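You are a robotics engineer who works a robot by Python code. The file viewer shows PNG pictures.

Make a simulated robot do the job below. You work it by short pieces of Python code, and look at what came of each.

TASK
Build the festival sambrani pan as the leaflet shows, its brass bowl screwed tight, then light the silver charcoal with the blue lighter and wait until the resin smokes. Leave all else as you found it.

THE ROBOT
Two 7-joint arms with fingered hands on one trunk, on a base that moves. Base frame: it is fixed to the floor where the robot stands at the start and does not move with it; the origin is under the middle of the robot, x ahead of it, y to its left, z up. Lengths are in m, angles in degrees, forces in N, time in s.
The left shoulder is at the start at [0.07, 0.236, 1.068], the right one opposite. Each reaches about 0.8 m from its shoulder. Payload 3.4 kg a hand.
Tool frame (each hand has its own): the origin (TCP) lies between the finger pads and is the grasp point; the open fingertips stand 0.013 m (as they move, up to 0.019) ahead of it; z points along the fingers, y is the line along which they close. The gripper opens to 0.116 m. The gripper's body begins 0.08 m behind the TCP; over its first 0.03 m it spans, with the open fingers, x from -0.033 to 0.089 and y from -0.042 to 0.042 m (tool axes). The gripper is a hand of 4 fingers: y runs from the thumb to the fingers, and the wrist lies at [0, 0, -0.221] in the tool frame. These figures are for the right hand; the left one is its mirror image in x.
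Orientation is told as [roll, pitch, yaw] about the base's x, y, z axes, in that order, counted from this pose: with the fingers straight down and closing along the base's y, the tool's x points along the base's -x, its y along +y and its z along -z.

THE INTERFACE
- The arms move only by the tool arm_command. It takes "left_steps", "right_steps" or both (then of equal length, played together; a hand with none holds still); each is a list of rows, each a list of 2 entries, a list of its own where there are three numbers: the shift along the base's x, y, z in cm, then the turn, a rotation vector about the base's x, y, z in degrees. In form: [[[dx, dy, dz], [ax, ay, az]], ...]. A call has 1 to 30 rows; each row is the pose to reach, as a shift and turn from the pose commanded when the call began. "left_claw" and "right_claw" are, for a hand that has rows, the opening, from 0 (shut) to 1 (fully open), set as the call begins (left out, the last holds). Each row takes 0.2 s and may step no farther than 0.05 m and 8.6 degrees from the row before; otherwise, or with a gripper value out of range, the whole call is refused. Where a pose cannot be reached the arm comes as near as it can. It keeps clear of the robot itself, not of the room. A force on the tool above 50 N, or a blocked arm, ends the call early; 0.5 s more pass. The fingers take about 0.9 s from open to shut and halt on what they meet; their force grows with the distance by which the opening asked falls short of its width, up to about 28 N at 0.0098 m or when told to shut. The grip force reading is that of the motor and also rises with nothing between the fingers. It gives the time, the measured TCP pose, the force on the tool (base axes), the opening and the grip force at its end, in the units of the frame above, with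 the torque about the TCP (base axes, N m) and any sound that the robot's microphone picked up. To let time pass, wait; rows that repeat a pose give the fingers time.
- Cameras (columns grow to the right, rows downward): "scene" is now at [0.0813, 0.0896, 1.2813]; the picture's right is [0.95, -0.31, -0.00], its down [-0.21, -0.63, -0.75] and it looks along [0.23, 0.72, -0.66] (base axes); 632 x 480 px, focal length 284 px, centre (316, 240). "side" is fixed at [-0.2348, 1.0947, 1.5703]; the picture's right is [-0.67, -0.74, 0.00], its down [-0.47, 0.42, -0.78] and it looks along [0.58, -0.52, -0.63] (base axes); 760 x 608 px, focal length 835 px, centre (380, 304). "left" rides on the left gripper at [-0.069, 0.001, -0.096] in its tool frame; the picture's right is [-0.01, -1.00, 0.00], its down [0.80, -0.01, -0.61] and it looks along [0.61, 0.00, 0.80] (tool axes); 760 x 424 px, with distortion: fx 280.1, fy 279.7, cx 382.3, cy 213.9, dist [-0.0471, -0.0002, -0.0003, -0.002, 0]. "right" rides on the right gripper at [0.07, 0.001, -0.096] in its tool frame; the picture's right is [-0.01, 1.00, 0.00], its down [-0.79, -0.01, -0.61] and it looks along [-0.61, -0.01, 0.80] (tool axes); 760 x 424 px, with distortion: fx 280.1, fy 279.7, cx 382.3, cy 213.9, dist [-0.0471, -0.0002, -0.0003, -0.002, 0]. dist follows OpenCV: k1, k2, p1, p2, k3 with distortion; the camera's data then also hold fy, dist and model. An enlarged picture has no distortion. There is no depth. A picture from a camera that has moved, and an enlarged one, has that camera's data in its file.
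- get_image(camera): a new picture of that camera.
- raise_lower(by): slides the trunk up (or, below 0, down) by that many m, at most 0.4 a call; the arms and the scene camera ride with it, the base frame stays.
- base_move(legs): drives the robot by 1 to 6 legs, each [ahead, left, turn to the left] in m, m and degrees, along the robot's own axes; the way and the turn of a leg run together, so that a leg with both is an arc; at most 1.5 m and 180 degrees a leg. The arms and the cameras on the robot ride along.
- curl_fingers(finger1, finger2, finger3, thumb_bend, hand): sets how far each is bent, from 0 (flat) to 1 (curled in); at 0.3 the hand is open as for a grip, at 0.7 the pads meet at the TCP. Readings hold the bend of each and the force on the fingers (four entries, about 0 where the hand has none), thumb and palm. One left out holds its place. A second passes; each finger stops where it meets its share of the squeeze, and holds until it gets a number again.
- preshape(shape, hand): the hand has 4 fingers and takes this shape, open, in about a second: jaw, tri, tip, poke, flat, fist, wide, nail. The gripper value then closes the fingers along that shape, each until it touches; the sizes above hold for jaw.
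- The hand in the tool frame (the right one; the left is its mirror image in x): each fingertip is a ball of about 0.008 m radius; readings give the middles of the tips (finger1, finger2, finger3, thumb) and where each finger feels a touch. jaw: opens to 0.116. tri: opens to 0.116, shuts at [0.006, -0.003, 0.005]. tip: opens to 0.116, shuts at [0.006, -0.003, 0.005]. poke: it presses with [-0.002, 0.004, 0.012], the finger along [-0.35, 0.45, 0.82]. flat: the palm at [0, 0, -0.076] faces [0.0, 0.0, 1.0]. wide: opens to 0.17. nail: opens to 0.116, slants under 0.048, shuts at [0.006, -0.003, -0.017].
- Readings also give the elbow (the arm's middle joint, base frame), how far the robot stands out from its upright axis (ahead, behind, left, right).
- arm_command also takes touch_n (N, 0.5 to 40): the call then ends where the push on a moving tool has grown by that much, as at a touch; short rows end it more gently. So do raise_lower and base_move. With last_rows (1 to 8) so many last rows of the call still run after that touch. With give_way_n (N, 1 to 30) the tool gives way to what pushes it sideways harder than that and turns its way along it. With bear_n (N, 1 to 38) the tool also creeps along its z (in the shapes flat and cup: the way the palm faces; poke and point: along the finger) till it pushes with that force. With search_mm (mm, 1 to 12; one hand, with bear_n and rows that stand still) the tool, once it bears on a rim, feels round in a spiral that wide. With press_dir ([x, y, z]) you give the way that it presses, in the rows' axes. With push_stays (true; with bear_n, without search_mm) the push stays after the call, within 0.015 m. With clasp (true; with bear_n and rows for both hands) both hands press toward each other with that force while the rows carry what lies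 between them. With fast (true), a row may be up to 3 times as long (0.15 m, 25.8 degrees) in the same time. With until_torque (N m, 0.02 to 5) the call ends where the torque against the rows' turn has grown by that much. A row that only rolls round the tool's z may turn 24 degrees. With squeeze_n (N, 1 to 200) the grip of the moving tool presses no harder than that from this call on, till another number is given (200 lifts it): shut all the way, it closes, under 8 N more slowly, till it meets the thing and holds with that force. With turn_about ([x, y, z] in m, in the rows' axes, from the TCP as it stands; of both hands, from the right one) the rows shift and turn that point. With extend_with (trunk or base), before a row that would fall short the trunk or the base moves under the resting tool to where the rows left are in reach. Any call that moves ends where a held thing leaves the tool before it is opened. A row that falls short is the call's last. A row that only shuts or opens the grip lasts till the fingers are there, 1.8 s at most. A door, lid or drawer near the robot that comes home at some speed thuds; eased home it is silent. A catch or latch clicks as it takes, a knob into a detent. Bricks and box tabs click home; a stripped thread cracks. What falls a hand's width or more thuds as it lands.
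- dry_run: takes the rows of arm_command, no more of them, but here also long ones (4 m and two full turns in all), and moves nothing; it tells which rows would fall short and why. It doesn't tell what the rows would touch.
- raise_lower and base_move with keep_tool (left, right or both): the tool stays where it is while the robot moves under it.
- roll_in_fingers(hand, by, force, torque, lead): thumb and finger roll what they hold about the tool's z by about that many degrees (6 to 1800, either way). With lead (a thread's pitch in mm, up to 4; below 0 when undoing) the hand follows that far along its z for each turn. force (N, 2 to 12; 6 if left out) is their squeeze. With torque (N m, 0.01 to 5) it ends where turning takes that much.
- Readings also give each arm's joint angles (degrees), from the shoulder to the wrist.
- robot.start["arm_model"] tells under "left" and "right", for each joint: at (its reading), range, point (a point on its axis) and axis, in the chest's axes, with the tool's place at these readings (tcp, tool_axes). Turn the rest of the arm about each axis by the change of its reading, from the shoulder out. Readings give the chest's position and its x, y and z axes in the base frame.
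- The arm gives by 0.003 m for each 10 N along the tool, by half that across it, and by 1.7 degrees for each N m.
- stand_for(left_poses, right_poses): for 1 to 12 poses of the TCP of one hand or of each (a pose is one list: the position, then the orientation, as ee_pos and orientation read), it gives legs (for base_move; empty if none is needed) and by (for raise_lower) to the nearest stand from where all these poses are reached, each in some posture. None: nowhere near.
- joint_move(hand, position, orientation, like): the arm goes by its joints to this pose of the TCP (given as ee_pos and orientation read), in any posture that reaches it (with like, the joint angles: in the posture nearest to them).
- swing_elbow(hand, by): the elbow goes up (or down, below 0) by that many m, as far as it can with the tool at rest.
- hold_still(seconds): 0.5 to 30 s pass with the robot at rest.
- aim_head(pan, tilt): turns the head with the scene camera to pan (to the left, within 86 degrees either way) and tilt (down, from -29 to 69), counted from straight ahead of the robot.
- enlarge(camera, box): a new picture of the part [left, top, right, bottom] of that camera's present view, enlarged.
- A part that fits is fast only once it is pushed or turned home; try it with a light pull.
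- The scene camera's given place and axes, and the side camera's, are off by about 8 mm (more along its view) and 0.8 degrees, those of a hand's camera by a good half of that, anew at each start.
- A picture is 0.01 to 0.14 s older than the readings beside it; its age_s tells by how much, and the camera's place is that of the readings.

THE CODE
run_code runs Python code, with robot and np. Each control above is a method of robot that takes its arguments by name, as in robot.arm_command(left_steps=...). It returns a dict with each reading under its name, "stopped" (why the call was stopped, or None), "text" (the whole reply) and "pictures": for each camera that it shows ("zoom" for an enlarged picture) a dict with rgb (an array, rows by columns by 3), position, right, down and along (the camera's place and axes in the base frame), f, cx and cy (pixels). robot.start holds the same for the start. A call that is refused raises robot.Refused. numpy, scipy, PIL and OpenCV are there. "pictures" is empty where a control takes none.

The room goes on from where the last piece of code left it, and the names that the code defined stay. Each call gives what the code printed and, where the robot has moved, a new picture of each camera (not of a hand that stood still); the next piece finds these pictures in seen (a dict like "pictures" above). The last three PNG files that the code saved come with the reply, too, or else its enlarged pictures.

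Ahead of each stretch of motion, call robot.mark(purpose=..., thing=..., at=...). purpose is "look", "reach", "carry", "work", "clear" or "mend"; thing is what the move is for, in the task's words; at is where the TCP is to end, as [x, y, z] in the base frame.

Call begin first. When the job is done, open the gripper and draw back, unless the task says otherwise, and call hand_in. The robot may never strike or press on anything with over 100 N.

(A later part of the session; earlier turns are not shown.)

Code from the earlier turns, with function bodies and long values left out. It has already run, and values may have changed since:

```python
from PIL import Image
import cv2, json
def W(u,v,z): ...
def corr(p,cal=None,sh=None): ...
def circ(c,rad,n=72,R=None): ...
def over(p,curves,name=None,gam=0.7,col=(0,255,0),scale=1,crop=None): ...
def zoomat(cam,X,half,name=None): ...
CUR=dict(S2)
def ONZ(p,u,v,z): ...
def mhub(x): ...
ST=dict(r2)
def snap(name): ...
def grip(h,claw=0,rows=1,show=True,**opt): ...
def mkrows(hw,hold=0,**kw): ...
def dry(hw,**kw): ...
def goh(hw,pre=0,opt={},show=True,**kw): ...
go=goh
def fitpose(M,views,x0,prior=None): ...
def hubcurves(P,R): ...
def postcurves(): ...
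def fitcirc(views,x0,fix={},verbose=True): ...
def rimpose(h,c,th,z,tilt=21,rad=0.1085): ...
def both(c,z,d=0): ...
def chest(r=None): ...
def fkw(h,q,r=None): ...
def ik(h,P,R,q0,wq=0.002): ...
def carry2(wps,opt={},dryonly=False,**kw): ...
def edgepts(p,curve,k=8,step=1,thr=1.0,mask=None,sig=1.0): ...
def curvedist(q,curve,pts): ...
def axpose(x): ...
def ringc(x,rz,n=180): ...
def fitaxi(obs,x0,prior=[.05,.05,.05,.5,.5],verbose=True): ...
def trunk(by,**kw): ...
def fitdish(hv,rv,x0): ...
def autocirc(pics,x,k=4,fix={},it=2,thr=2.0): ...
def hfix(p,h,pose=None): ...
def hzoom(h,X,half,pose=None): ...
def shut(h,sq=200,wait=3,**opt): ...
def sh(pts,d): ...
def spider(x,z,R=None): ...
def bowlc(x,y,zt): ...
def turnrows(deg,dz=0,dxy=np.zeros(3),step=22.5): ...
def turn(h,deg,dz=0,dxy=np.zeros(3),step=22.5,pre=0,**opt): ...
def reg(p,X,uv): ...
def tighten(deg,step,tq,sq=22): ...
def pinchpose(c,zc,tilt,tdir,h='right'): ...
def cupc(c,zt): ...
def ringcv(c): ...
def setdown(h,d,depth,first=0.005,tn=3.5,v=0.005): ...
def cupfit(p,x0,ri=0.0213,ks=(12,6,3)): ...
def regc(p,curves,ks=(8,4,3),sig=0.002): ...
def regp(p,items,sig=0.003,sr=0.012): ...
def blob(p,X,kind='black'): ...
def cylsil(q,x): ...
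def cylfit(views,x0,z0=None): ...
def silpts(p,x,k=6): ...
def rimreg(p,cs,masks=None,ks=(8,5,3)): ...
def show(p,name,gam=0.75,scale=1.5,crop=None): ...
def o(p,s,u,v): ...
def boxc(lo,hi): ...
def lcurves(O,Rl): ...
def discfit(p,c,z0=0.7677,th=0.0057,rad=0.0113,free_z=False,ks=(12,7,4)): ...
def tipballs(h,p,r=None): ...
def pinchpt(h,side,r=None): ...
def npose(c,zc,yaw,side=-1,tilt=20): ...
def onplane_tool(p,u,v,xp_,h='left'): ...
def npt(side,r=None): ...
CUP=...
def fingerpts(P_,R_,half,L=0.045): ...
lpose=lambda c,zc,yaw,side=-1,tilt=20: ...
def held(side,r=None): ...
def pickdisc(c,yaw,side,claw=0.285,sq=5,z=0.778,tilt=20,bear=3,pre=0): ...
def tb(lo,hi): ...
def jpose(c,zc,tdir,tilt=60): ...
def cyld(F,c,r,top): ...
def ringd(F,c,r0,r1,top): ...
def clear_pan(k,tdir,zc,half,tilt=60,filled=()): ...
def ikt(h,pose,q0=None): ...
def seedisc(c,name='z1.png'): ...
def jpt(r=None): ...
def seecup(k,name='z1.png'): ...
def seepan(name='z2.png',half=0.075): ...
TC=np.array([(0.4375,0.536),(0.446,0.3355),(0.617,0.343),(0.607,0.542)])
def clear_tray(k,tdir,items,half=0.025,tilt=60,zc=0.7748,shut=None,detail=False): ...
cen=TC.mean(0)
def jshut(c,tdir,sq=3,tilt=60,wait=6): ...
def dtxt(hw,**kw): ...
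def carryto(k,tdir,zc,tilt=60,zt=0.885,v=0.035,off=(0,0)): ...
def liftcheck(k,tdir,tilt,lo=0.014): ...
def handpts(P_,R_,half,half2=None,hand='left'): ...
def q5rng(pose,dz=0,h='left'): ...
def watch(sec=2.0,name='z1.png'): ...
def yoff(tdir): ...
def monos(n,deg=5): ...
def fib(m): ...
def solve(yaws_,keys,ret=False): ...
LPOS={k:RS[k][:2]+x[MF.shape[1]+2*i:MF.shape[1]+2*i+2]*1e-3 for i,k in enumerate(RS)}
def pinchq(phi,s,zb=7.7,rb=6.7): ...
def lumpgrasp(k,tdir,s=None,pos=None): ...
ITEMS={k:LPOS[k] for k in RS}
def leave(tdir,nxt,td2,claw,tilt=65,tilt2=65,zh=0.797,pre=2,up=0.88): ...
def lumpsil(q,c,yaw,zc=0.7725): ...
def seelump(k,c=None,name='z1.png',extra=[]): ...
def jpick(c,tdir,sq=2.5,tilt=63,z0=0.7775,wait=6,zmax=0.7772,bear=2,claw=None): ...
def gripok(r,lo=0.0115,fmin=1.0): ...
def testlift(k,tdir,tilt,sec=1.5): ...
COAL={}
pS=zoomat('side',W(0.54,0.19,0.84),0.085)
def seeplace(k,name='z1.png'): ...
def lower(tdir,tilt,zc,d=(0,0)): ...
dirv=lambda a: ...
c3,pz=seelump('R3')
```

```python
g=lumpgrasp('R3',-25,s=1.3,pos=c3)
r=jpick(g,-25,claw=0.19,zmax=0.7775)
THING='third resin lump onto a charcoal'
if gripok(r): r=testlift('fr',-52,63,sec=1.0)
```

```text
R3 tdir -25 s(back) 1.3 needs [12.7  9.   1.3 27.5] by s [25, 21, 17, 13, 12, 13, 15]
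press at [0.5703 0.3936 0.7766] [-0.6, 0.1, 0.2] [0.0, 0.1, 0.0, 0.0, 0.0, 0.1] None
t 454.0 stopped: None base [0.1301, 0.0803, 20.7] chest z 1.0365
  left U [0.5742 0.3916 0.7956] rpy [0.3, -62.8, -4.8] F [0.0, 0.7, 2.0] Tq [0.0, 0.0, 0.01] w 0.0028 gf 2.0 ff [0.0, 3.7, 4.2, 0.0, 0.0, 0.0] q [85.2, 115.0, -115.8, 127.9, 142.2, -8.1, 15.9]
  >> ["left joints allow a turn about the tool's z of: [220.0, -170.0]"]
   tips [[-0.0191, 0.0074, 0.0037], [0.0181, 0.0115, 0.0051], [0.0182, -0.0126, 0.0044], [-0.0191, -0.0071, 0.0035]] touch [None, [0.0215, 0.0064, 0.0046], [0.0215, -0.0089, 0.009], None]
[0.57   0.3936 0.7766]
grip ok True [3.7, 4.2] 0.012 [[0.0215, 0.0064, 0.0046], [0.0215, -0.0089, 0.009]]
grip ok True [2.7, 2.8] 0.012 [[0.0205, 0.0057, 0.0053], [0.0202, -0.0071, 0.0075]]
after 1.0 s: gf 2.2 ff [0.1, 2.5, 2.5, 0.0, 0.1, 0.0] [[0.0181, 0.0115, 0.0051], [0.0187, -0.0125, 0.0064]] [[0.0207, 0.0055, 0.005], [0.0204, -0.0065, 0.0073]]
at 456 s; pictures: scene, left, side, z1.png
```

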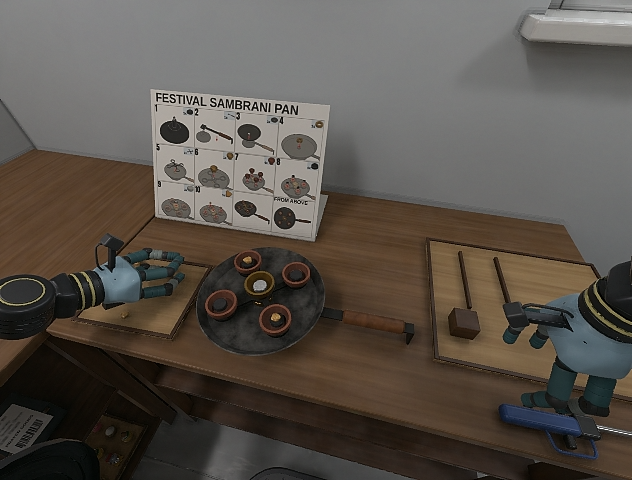

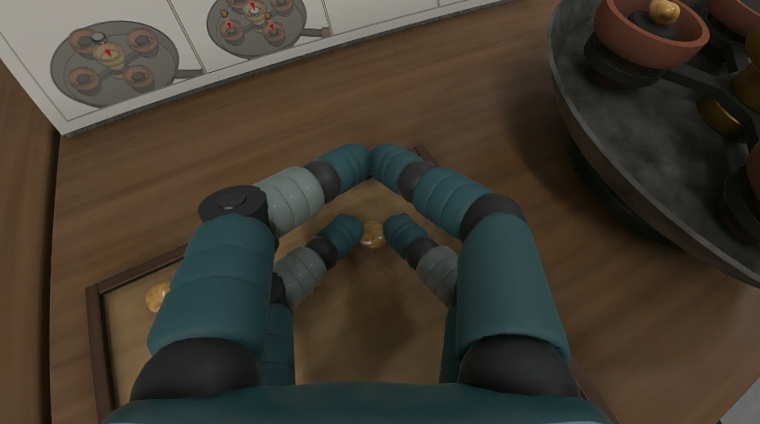

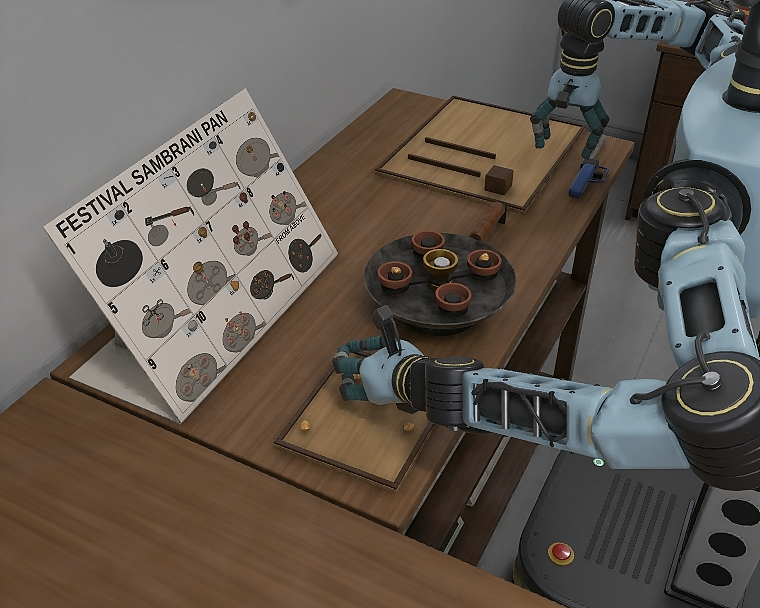

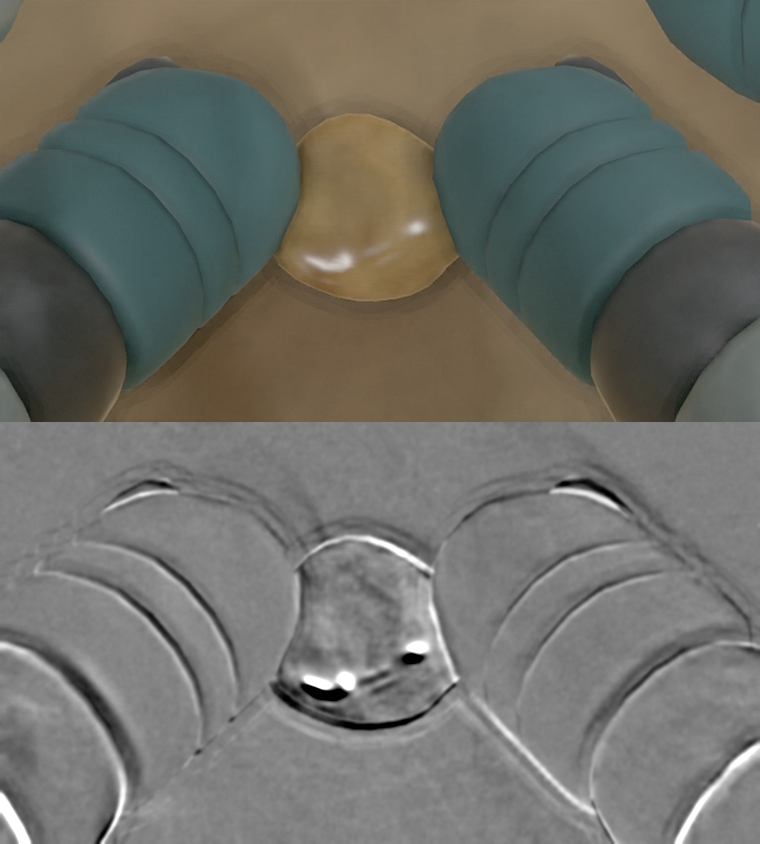

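```python
r=watch(1.0)
```

```text
after 1.0 s: gf 1.5 ff [0.0, 2.4, 2.4, 0.0, 0.0, 0.0] [[0.0181, 0.0115, 0.0051], [0.0187, -0.0125, 0.0064]] [[0.0216, 0.0059, 0.0056], [0.0206, -0.0071, 0.0068]]
at 457 s; pictures: scene, side, z1.png
```

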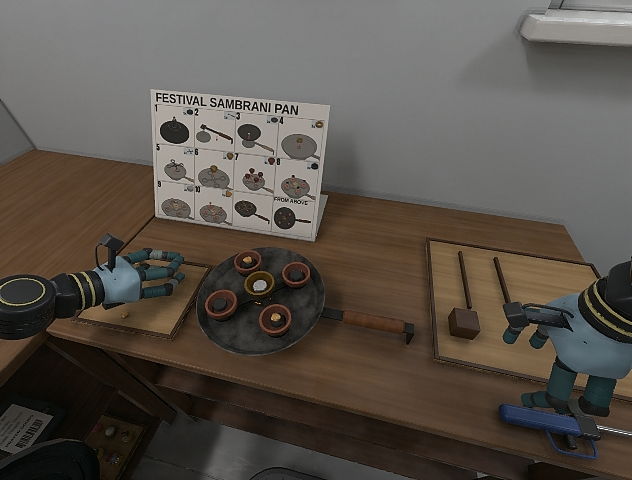

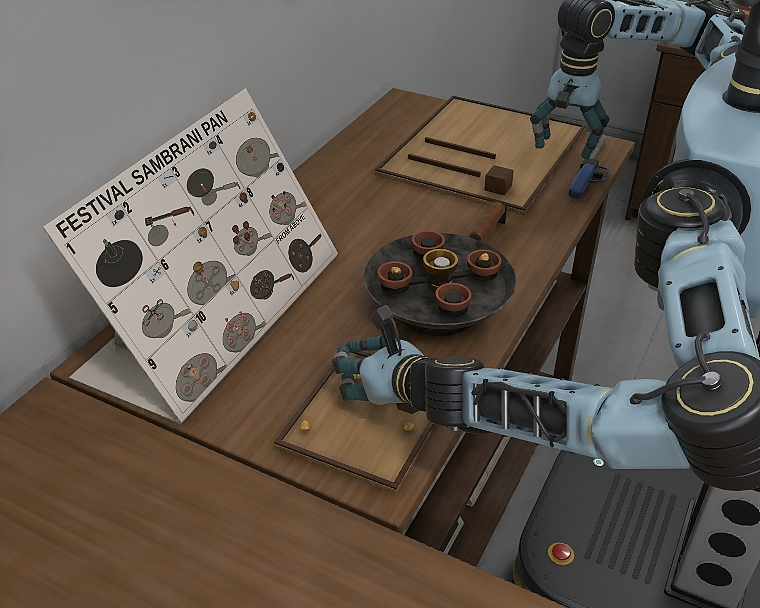

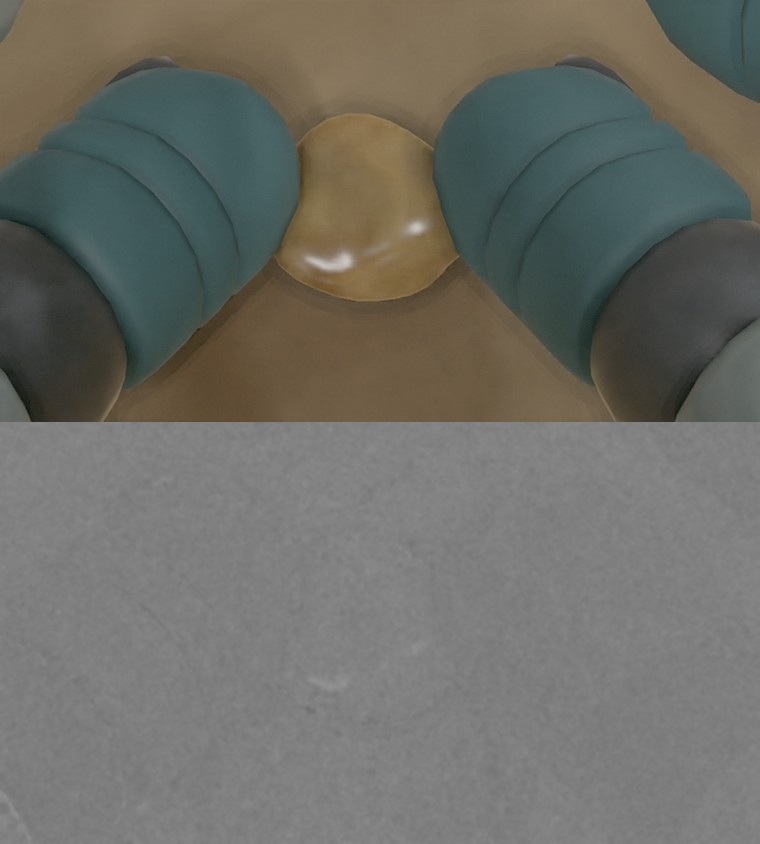

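```python
r=carryto('fr',-56,0.856,tilt=63,off=COAL['fr']-CUP['fr']+yoff(-56),v=0.035)
```

```text
t 460.2 stopped: None base [0.1301, 0.0803, 20.7] chest z 1.0359
  left U [0.5862 0.1361 0.8743] rpy [0.6, -62.9, -35.9] F [-0.3, -0.7, 0.8] Tq [0.0, -0.02, -0.01] w 0.002 gf 2.9 ff [0.0, 2.3, 2.3, 0.0, 0.1, 0.1] q [31.8, 78.8, -43.5, 137.8, 77.3, -26.7, 87.3]
  >> ["left joints allow a turn about the tool's z of: [260.0, -90.0]"]
   off mm [ 0.2 -0.5 -0.7] deg [ 0.2 -0.2  0.2] tips [[-0.0191, 0.0074, 0.0037], [0.0181, 0.0115, 0.0051], [0.0188, -0.0127, 0.0053], [-0.0191, -0.0071, 0.0035]] touch [None, [0.021, 0.0061, 0.0053], [0.0202, -0.007, 0.0069], None]
at 460 s; pictures: scene, left, side
```

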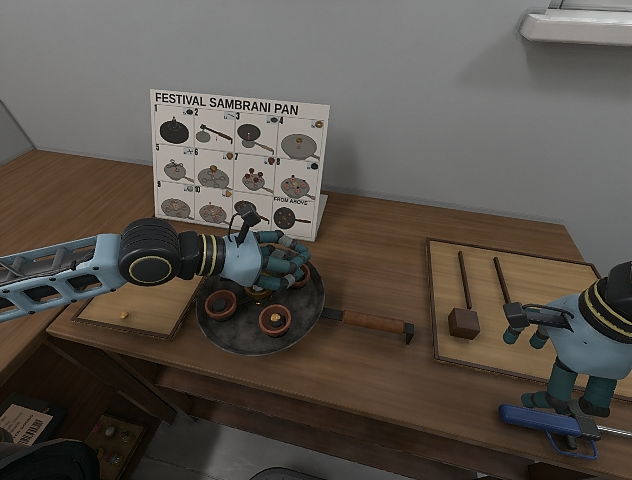

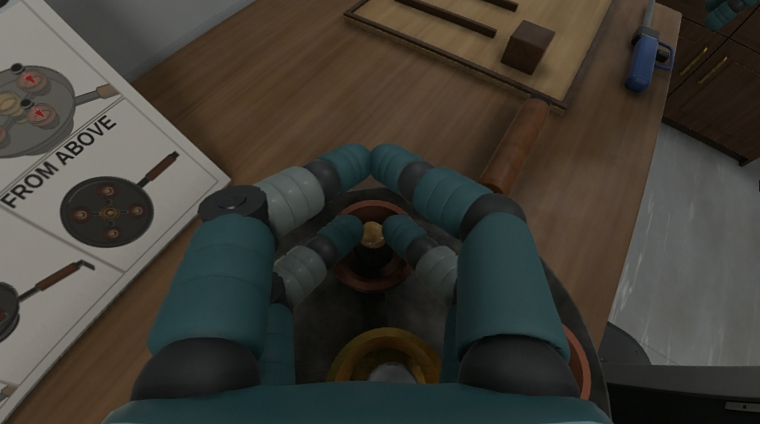

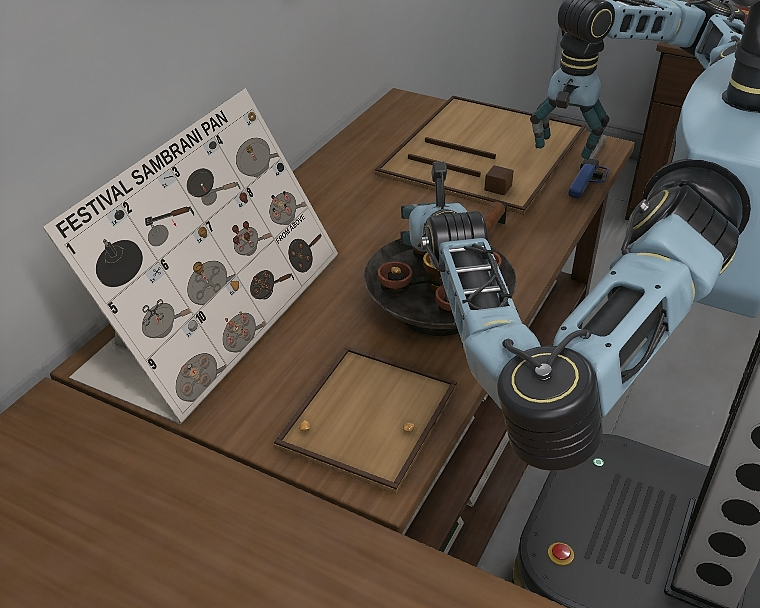

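```python
snap('S86');pz=seeplace('fr');del ITEMS['R3']
for t,tl in ((-35,63),(-27,63),(-20,63),(-20,58)):
    lumpgrasp('R5',t);print('   ',clear_tray('R5',t,ITEMS,half=0.018,tilt=tl,zc=0.7745,detail=True),dtxt({'left':[jpose(CUP['fr'],0.88,-56,63),jpose([0.52,0.33],0.88,-45,tl),jpose(LPOS['R5'],0.85,t,tl),jpose(LPOS['R5'],0.773,t,tl),jpose(LPOS['R5'],0.87,t,tl),jpose(CUP['nl'],0.88,-78,tl),jpose(CUP['nl'],0.85,-78,tl)]},blend=0.005,v=0.05,w=8.5))
```

```text
pinch [0.5834 0.1404 0.856 ] scale px/mm 10.4
R5 tdir -35 s(back) 1.5 needs [14.6  9.7 -0.8 27.6] by s [26, 22, 17, 15, 14, 14, 15]
    {'rim': np.float64(-0.3)} (19, 'every row is in reach')
R5 tdir -27 s(back) 1.0 needs [12.   8.9  2.5 27.4] by s [24, 21, 16, 12, 11, 12, 15]
    {'rim': np.float64(0.4)} (20, 'every row is in reach')
R5 tdir -20 s(back) 1.0 needs [10.   8.3  4.8 27.3] by s [23, 19, 16, 12, 10, 12, 17]
    {'rim': np.float64(1.2)} (21, 'every row is in reach')
R5 tdir -20 s(back) 1.0 needs [10.   8.3  4.8 27.3] by s [23, 19, 16, 12, 10, 12, 17]
    {'rim': np.float64(1.9)} (21, 'every row is in reach')
at 460 s; pictures: scene, side, z1.png
```

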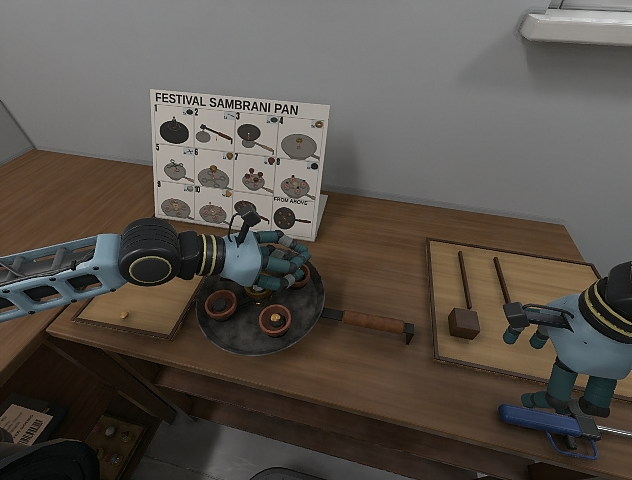

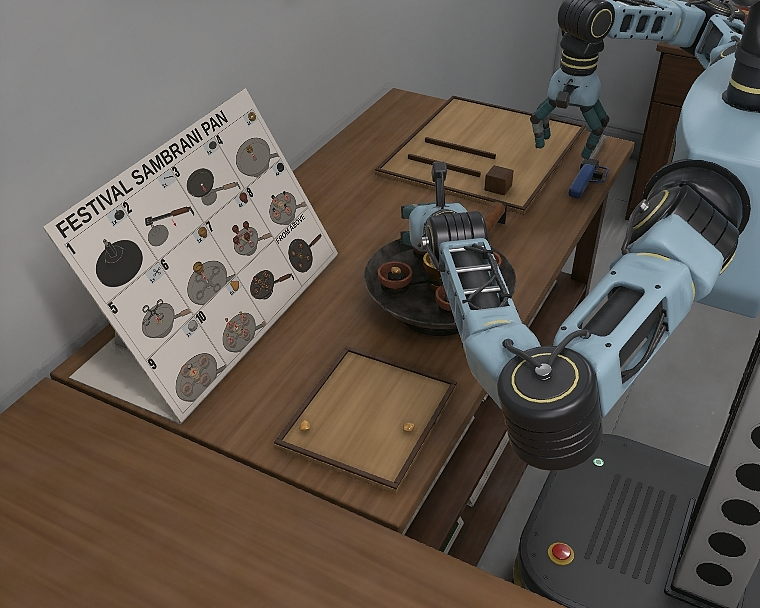

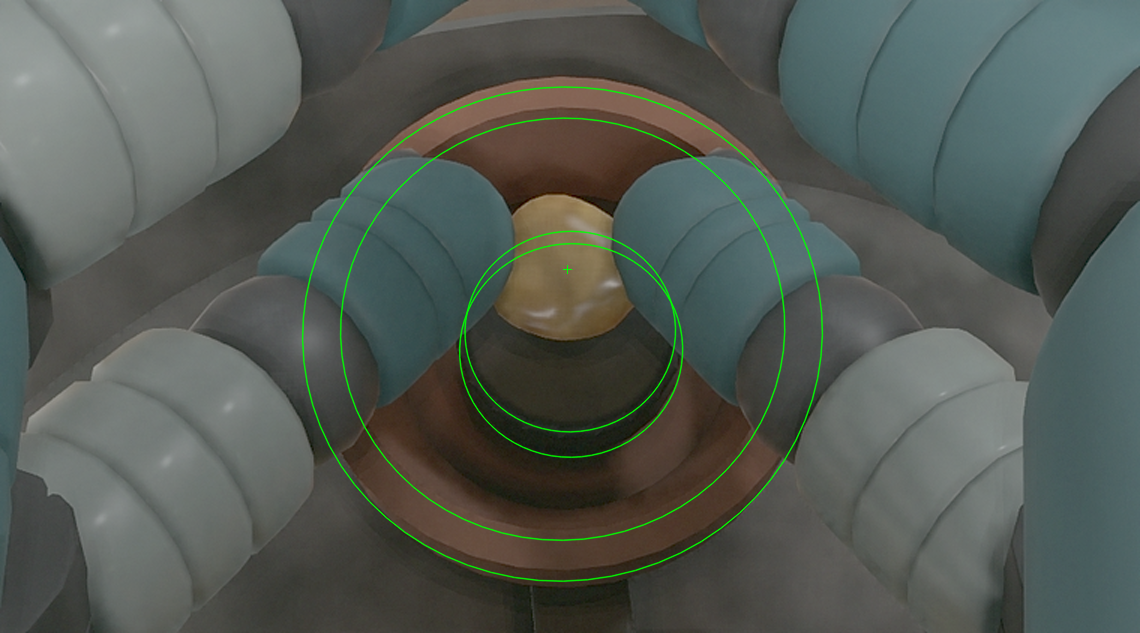

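```python
def leave2(w,claw,last,pre=3):
    n,t=dtxt({'left':w+[last]},blend=0.018)
    if not t.startswith('every row'): print('NOT MOVED',t);return ST
    robot.mark(purpose='reach',thing=THING,at=[float(a) for a in last[0]])
    return go({'left':w},pre=pre,opt=dict(left_claw=claw),blend=0.018)
r=lower(-56,63,0.851,0.0008*dirv(-56))
THING='fourth resin lump';c=COAL['fr'];n5=LPOS['R5']
r=leave2([jpose(c,0.882,-56,63),jpose([0.53,0.32],0.885,-52,62),jpose([0.478,0.43],0.85,-28,61),jpose(n5,0.797,-22,61)],0.15,jpose(n5,0.773,-22,61))
```

```text
t 461.0 stopped: None base [0.1301, 0.0802, 20.7] chest z 1.0358
  left U [0.586  0.1362 0.8709] rpy [0.6, -62.9, -35.9] F [-0.9, -0.1, -0.3] Tq [0.0, -0.01, 0.02] w 0.002 gf 2.1 ff [0.0, 2.3, 2.4, 0.0, 0.1, 0.1] q [31.2, 78.5, -44.0, 137.6, 76.4, -26.2, 87.3]
  >> ["left joints allow a turn about the tool's z of: [260.0, -90.0]"]
   off mm [-0.4  0.3  0.9] deg [ 0.2 -0.2  0.2] tips [[-0.0191, 0.0074, 0.0037], [0.0181, 0.0115, 0.0051], [0.0188, -0.0127, 0.0053], [-0.0191, -0.0071, 0.0035]] touch [None, [0.0213, 0.0058, 0.0055], [0.0202, -0.0073, 0.0069], None]
t 465.4 stopped: None base [0.1301, 0.0803, 20.7] chest z 1.0381
  left U [0.4708 0.4403 0.8152] rpy [-0.3, -61.0, -1.5] F [0.4, -0.5, -0.3] Tq [0.01, 0.02, 0.0] w 0.0164 gf 0.1 ff [0.0, 0.1, 0.1, 0.1, 0.0, 0.1] q [83.7, 141.9, -113.3, 133.5, 144.9, -26.1, 6.7]
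  >> ["left joints allow a turn about the tool's z of: [190.0, -180.0]"]
   off mm [-1.5 -0.  -0.6] deg [-0.1  0.1 -0.2] tips [[-0.0188, 0.0163, 0.0053], [0.019, 0.0163, 0.005], [0.0195, -0.0175, 0.0049], [-0.019, -0.0167, 0.0054]] touch None
at 465 s; pictures: scene, left, side
```

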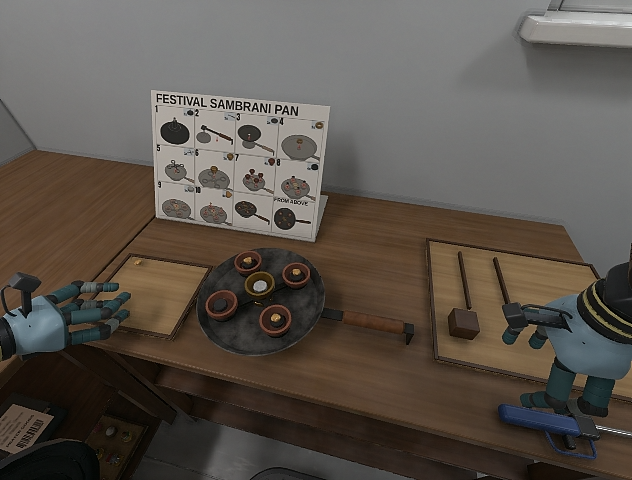

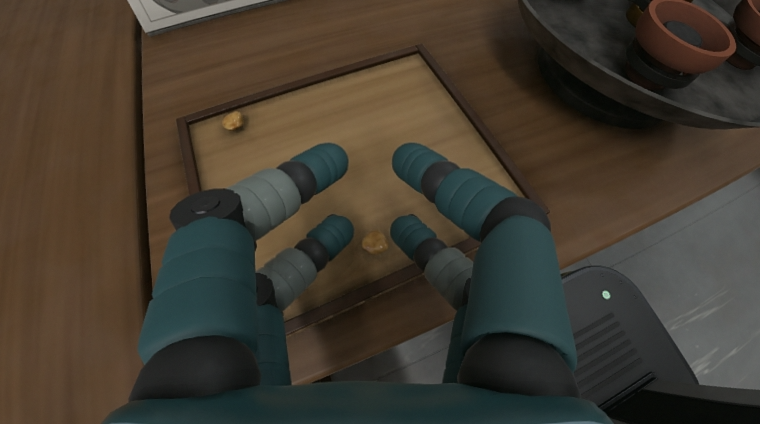

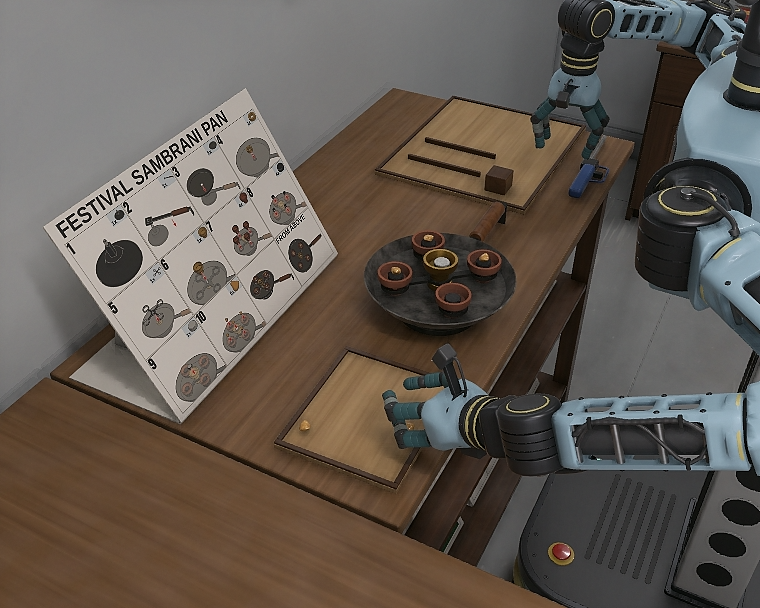

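```python
snap('S87');ps=seepan(half=0.095);c5,pz=seelump('R5');g=lumpgrasp('R5',-22,pos=c5)
```

```text
lump R5 [470.3 439.6 277.9] expected [0.4674 0.4422] 278.0 rms mm 0.2
R5 tdir -22 s(back) 1.0 needs [10.5  8.4  4.2 27.3] by s [23, 20, 16, 12, 10, 12, 16]
at 465 s; pictures: z2.png, z1.png
```

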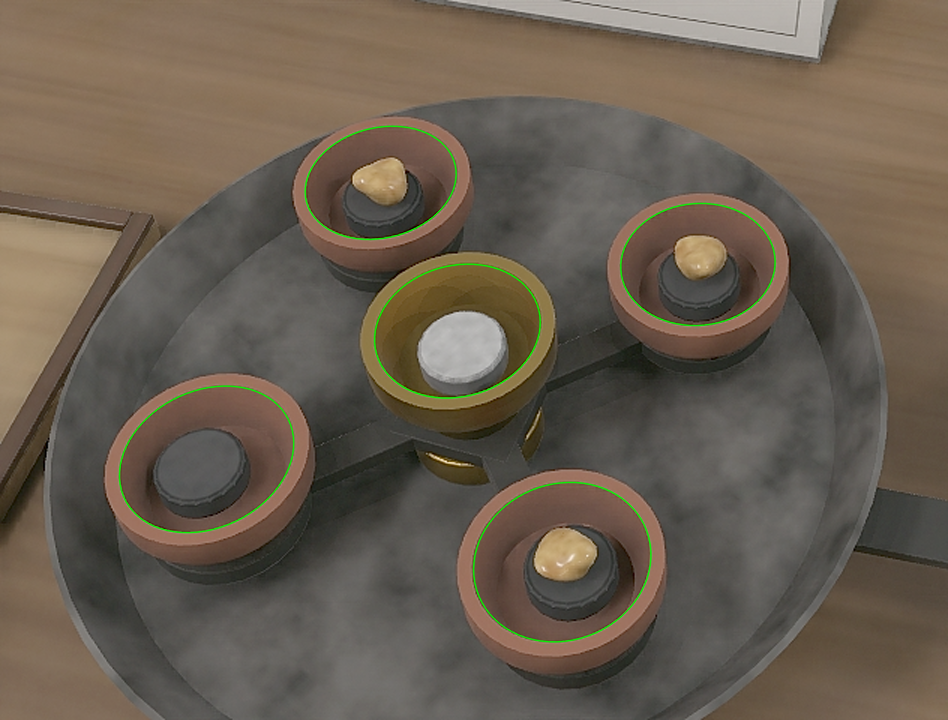

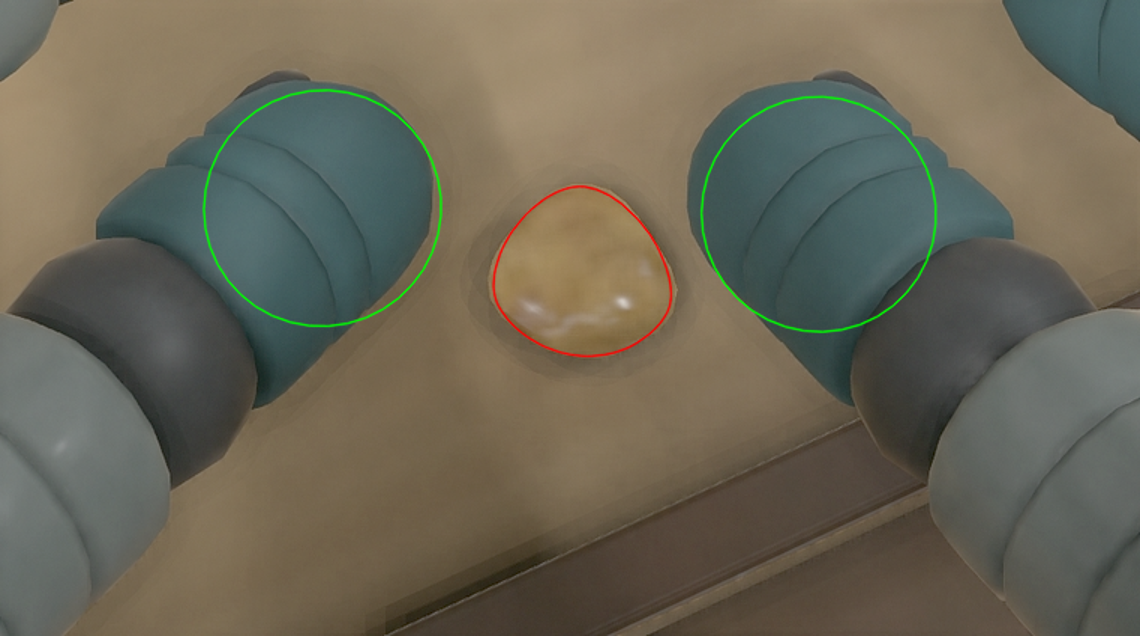

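```python
g=lumpgrasp('R5',-22,s=1.4,pos=c5)
r=jpick(g,-22,tilt=61,claw=0.18,zmax=0.7775)
THING='fourth resin lump onto a charcoal'
if gripok(r): r=testlift('nl',-78,61,sec=1.0)
```

```text
R5 tdir -22 s(back) 1.4 needs [10.9  8.3  3.6 27.4] by s [23, 20, 16, 12, 10, 12, 16]
press at [0.469  0.4406 0.776 ] [-0.4, -0.1, 2.9] [0.0, 1.2, 1.3, 0.0, 0.0, 0.1] [None, [0.0234, 0.0205, 0.0144], [0.0229, -0.0201, 0.0145], None]
t 469.6 stopped: None base [0.1301, 0.0802, 20.7] chest z 1.0381
  left U [0.4728 0.4366 0.7953] rpy [-0.3, -60.9, -1.3] F [1.0, -0.6, 3.1] Tq [-0.05, -0.03, 0.0] w 0.0 gf 2.8 ff [0.0, 3.1, 4.9, 0.0, 0.1, 0.1] q [86.1, 140.2, -118.2, 131.8, 144.1, -24.6, 4.3]
  >> ["left joints allow a turn about the tool's z of: [190.0, -180.0]"]
   tips [[-0.0193, 0.0078, 0.0052], [0.0193, 0.0133, 0.0044], [0.0189, -0.0127, 0.0065], [-0.0186, -0.0053, 0.005]] touch [None, [0.0213, 0.0076, 0.005], [0.0205, -0.0095, 0.0094], None]
[0.4679 0.4386 0.7765]
grip ok True [3.1, 4.9] 0.013 [[0.0213, 0.0076, 0.005], [0.0205, -0.0095, 0.0094]]
grip ok True [3.0, 3.0] 0.013 [[0.0205, 0.0066, 0.005], [0.0199, -0.007, 0.0071]]
after 1.0 s: gf 1.9 ff [0.0, 2.8, 2.8, 0.2, 0.0, 0.0] [[0.0193, 0.0133, 0.0044], [0.0195, -0.0128, 0.0057]] [[0.0209, 0.0073, 0.0052], [0.0196, -0.0069, 0.0061]]
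at 472 s; pictures: scene, left, side, z1.png
```

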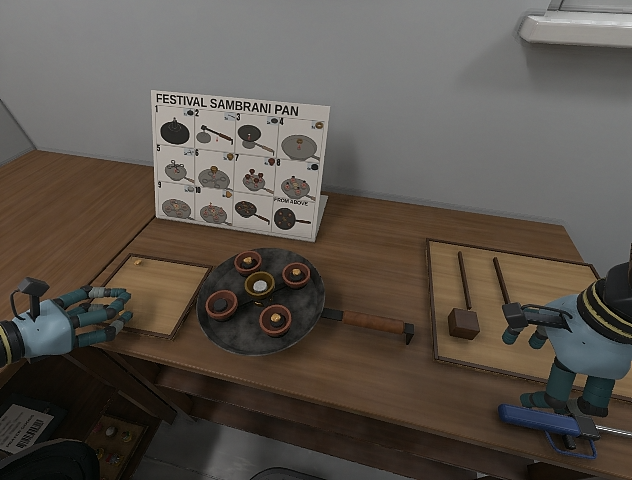

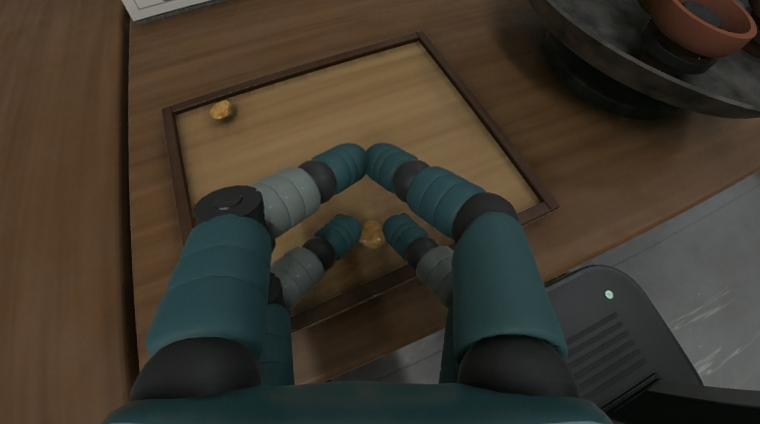

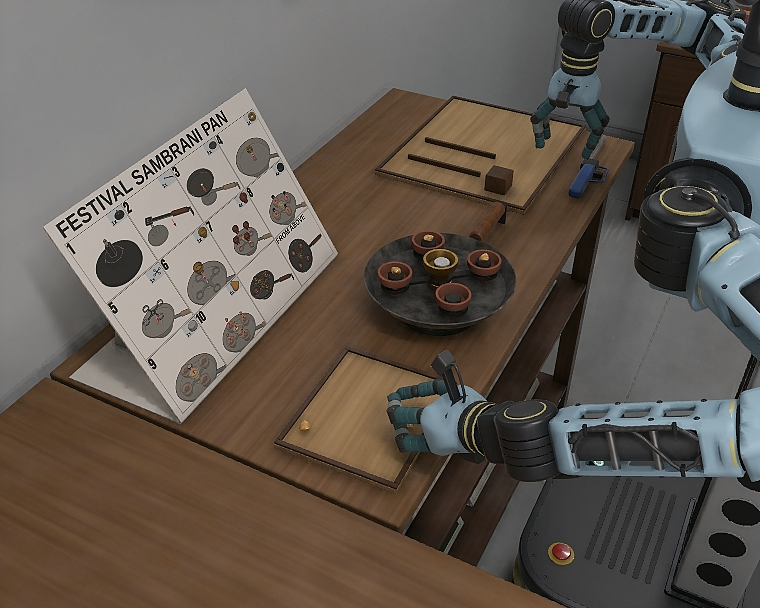

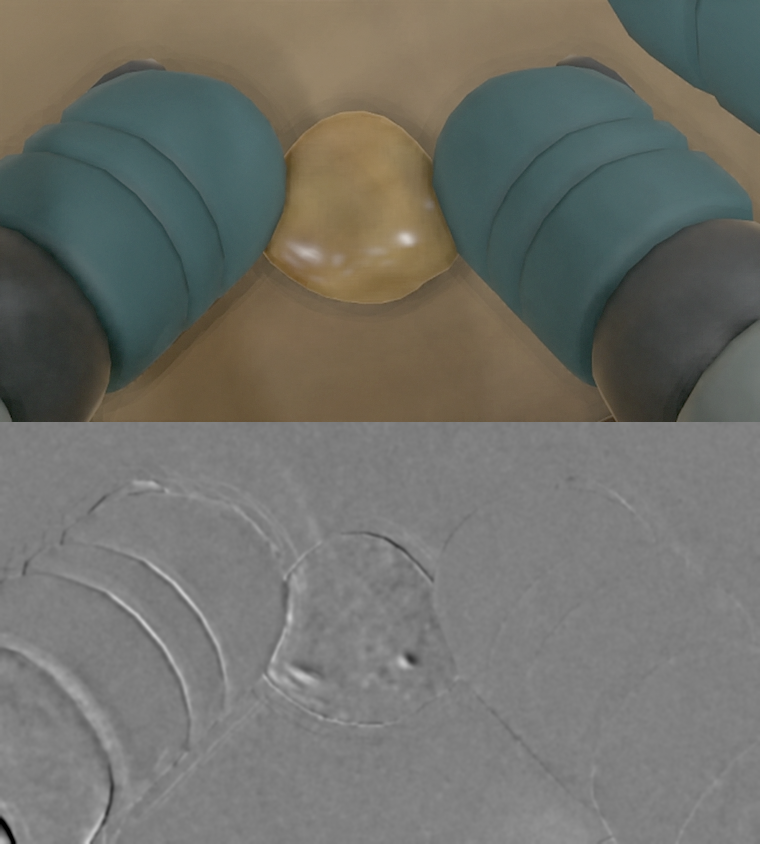

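```python
THING='resin lump onto the silver charcoal'
r=carryto('bw',-78,0.867,tilt=61,zt=0.89,off=COAL['bw']+np.array([0,0.0005])-CUP['bw']+yoff(-78),v=0.035)
```

```text
t 475.1 stopped: None base [0.1301, 0.0802, 20.7] chest z 1.0375
  left U [0.5396 0.1865 0.8864] rpy [0.3, -60.8, -57.7] F [0.6, -0.1, 0.0] Tq [0.05, -0.01, -0.02] w 0.0 gf 1.7 ff [0.0, 0.0, 0.0, 0.0, 0.1, 0.1] q [73.6, 90.8, -82.4, 129.1, 138.5, -43.1, 23.0]
  >> ["left joints allow a turn about the tool's z of: [190.0, -150.0]"]
   off mm [0.2 0.1 0.6] deg [ 0.2 -0.1  0.1] tips [[-0.0195, 0.0074, 0.0046], [0.0195, 0.008, 0.0034], [0.0189, -0.0068, 0.0031], [-0.0189, -0.0056, 0.0042]] touch None
at 475 s; pictures: scene, left, side
```

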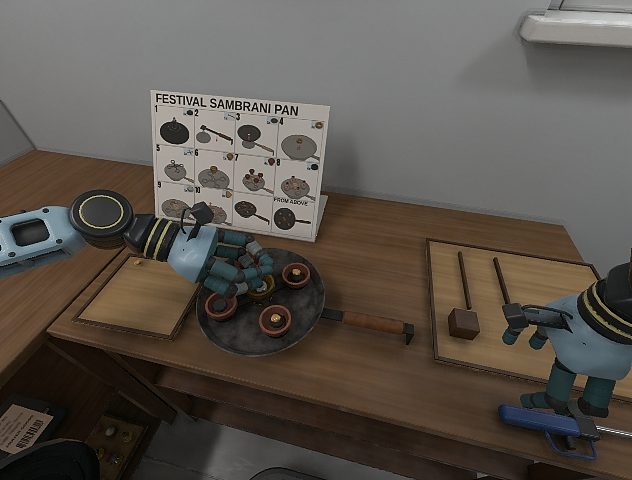

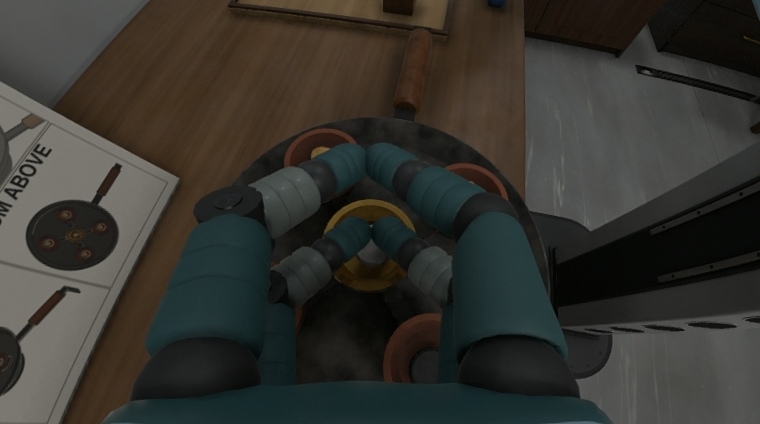

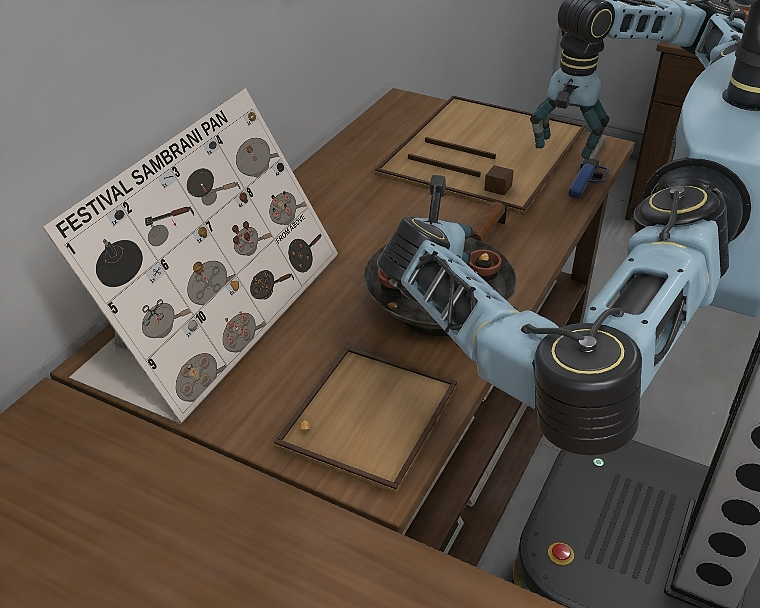

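```python
snap('S88');pz=seeplace('bw');del ITEMS['R5']
pa=zoomat('side',W(*LPOS['R1'],0.772),0.035);pb=zoomat('scene',W(*LPOS['R1'],0.772),0.04)
rim=[np.array([W(*a,0.769) for a in [*TC,TC[0]]]),np.array([W(*(a+0.006*np.sign(cen-a)),0.769) for a in [*TC,TC[0]]])]
ims=[]
for p in (pa,pb):
    im=over(p,rim);cv2.polylines(im,[np.round(lumpsil(corr(p),LPOS['R1'],0)*16).astype(np.int32)],True,(255,0,0),1,cv2.LINE_AA,4);ims.append(cv2.resize(im,(600,470)))
Image.fromarray(np.hstack(ims)).save('z2.png')
for t in (-110,-100,-90,-80,-70,10,20,30,40,50):
    lumpgrasp('R1',t);print('     ',clear_tray('R1',t,ITEMS,half=0.017,tilt=62,zc=0.7745,detail=True),dtxt({'left':[jpose(CUP['bw'],0.89,-78,61),jpose([0.575,0.42],0.885,(t-70)/2,62),jpose(LPOS['R1'],0.85,t,62),jpose(LPOS['R1'],0.773,t,62)]},blend=0.005,v=0.05,w=8.5))
```

```text
pinch [0.5383 0.1916 0.867 ] scale px/mm 10.4
R1 tdir -110 s(back) -1.0 needs [10.3  7.1  8.4 27.1] by s [23, 16, 10, 13, 15, 18, 21]
      {'rim': np.float64(-2.8)} (11, 'left hand would fall short: row 8, 9, 10, 11 (row 8: joint 6 at its end (1 is at the shoulder); short by 0.036 m and 8.0 degrees; no clear posture reaches the last pose from here; it does with the base 0.071 m ahead and 0.071 to t')
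R1 tdir -100 s(back) -0.5 needs [12.7 10.   9.9 26.8] by s [29, 22, 16, 13, 16, 18, 20]
      {'rim': np.float64(-3.0)} (11, 'left hand would fall short: row 8, 9, 10, 11 (row 8: joint 6 at its end (1 is at the shoulder); short by 0.02 m and 3.0 degrees; no clear posture reaches the last pose from here; it does with the base 0.1 m ahead and 0.0 to the le')
R1 tdir -90 s(back) 0.5 needs [14.8 12.8 11.6 26.5] by s [29, 25, 20, 14, 15, 18, 20]
      {'rim': np.float64(-3.0)} (11, 'every row is in reach')
R1 tdir -80 s(back) 0.5 needs [15.3 14.6 13.5 26.3] by s [26, 23, 19, 16, 16, 18, 20]
      {'rim': np.float64(-3.0)} (11, 'every row is in reach')
R1 tdir -70 s(back) -0.5 needs [17.  15.5 14.3 26. ] by s [22, 19, 17, 17, 18, 19, 21]
      {'rim': np.float64(-2.9)} (11, 'every row is in reach')
R1 tdir 10 s(back) 3.0 needs [22.3 15.   4.5 26.4] by s [33, 30, 27, 25, 24, 22, 22]
      {'rim': np.float64(5.1)} (15, 'every row is in reach')
R1 tdir 20 s(back) 2.5 needs [19.9 13.5  1.4 27. ] by s [29, 27, 25, 23, 21, 20, 20]
      {'rim': np.float64(3.4)} (16, 'every row is in reach')
R1 tdir 30 s(back) 2.5 needs [17.9 11.7 -0.9 27.3] by s [26, 23, 22, 20, 19, 18, 19]
      {'rim': np.float64(1.9)} (17, 'every row is in reach')
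R1 tdir 40 s(back) 3.0 needs [16.1  9.8 -2.1 27.3] by s [27, 22, 18, 17, 17, 16, 16]
      {'rim': np.float64(-0.2)} (18, 'left hand would fall short: row 16, 17, 18 (row 16: joint 3, 7 at its end (1 is at the shoulder); short by 0.011 m and 0.0 degrees; another posture of the arm reaches the last pose; with extend_with the robot looks for a place fro')
R1 tdir 50 s(back) 1.5 needs [13.7  9.3  0.1 27.5] by s [26, 21, 17, 14, 13, 13, 15]
      {'rim': np.float64(-1.1)} (20, 'left hand would fall short: row 12, 13, 14, 15, 16, 17, 18, 19, 20 (row 12: joint 4 at its end (1 is at the shoulder); short by 0.007 m and 6.0 degrees; another posture of the arm reaches the last pose; with extend_with the robot ')
at 475 s; pictures: scene, side, z1.png, z2.png
```

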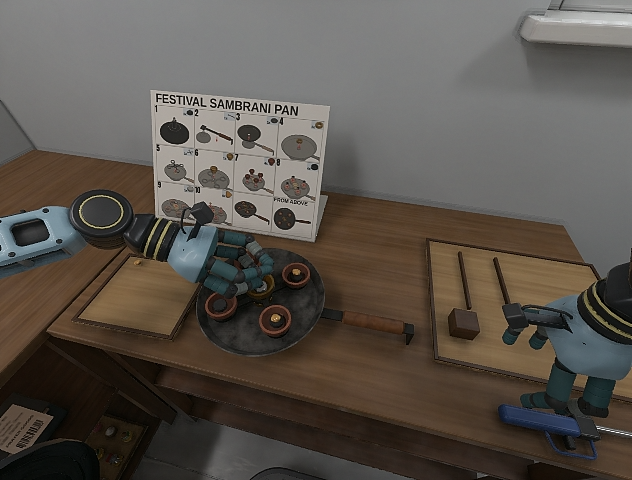

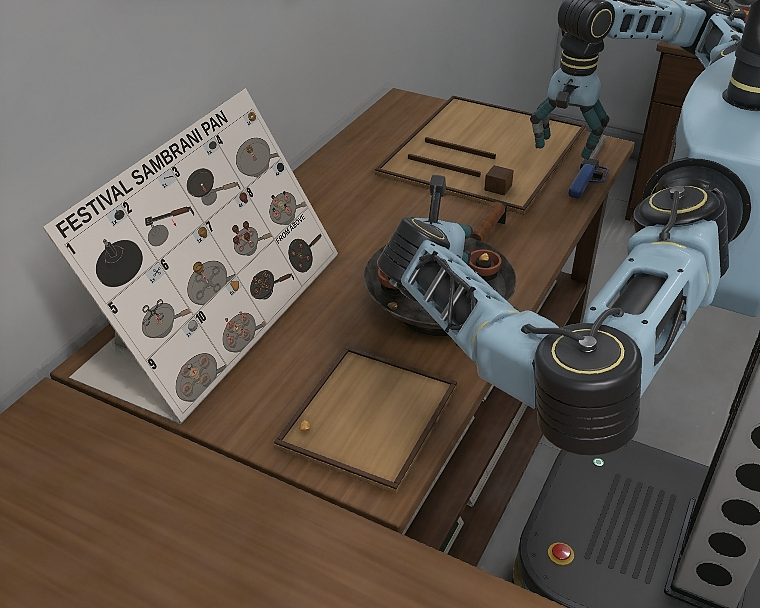

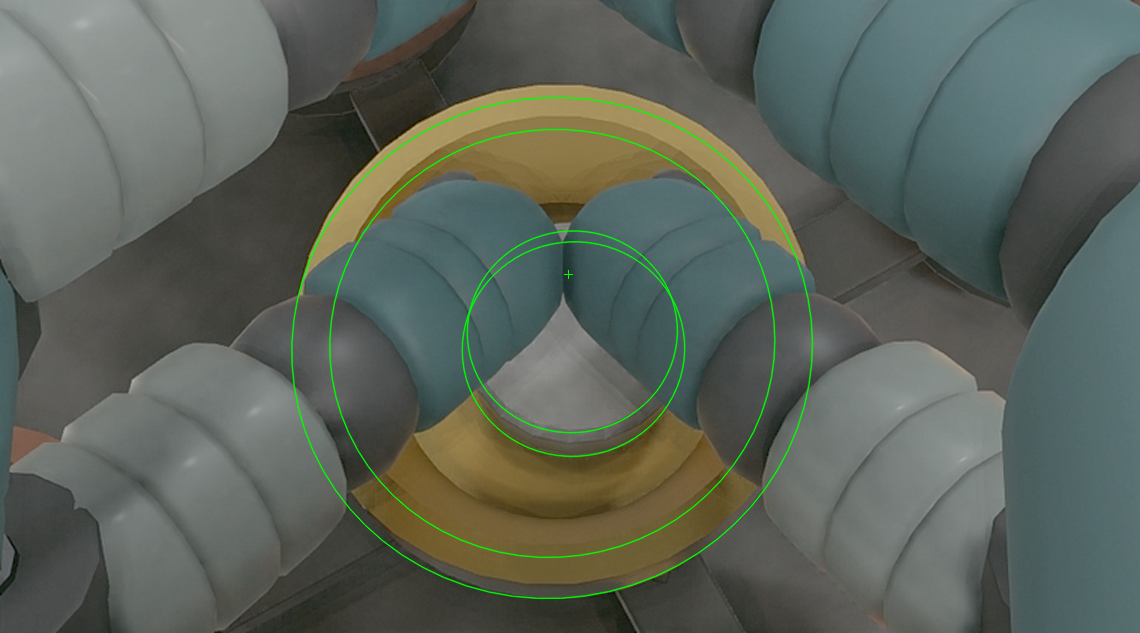

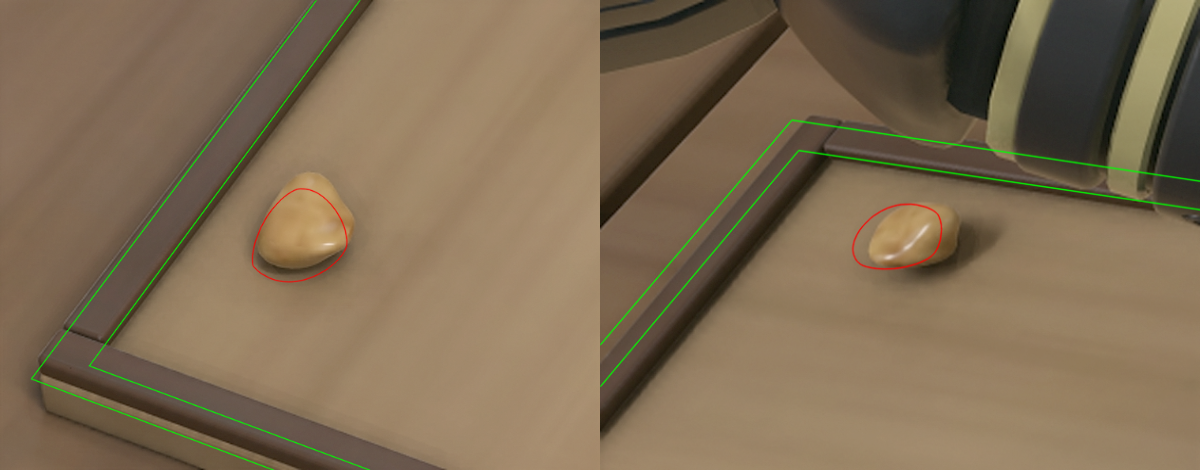

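```python
x0=ONZ(CUR['side'],392.5,305.5,0.812);print(x0,np.linalg.norm(x0[:2]-CUP['bw']),np.degrees(np.arctan2(*(x0[:2]-CUP['bw'])[::-1])))
pa=zoomat('side',W(*x0),0.045)
cv_=[circ(W(*CUP['bw'],0.823),0.111),circ(W(*CUP['bw'],0.807),0.085),circ(W(*CUP['bw'],0.807),0.09),circ(W(*CUP['bw'],0.807),0.095)]
over(pa,cv_,'z1.png',gam=0.6,scale=1.4)
over(pS,cv_,'z2.png',gam=0.6,scale=1.3);over(ps,cv_,'z3.png',gam=0.6,scale=1.5)
```

```text
[0.5759 0.274  0.812 ] 0.08858027657890756 66.0248722301368
at 475 s; pictures: z1.png, z2.png, z3.png
```

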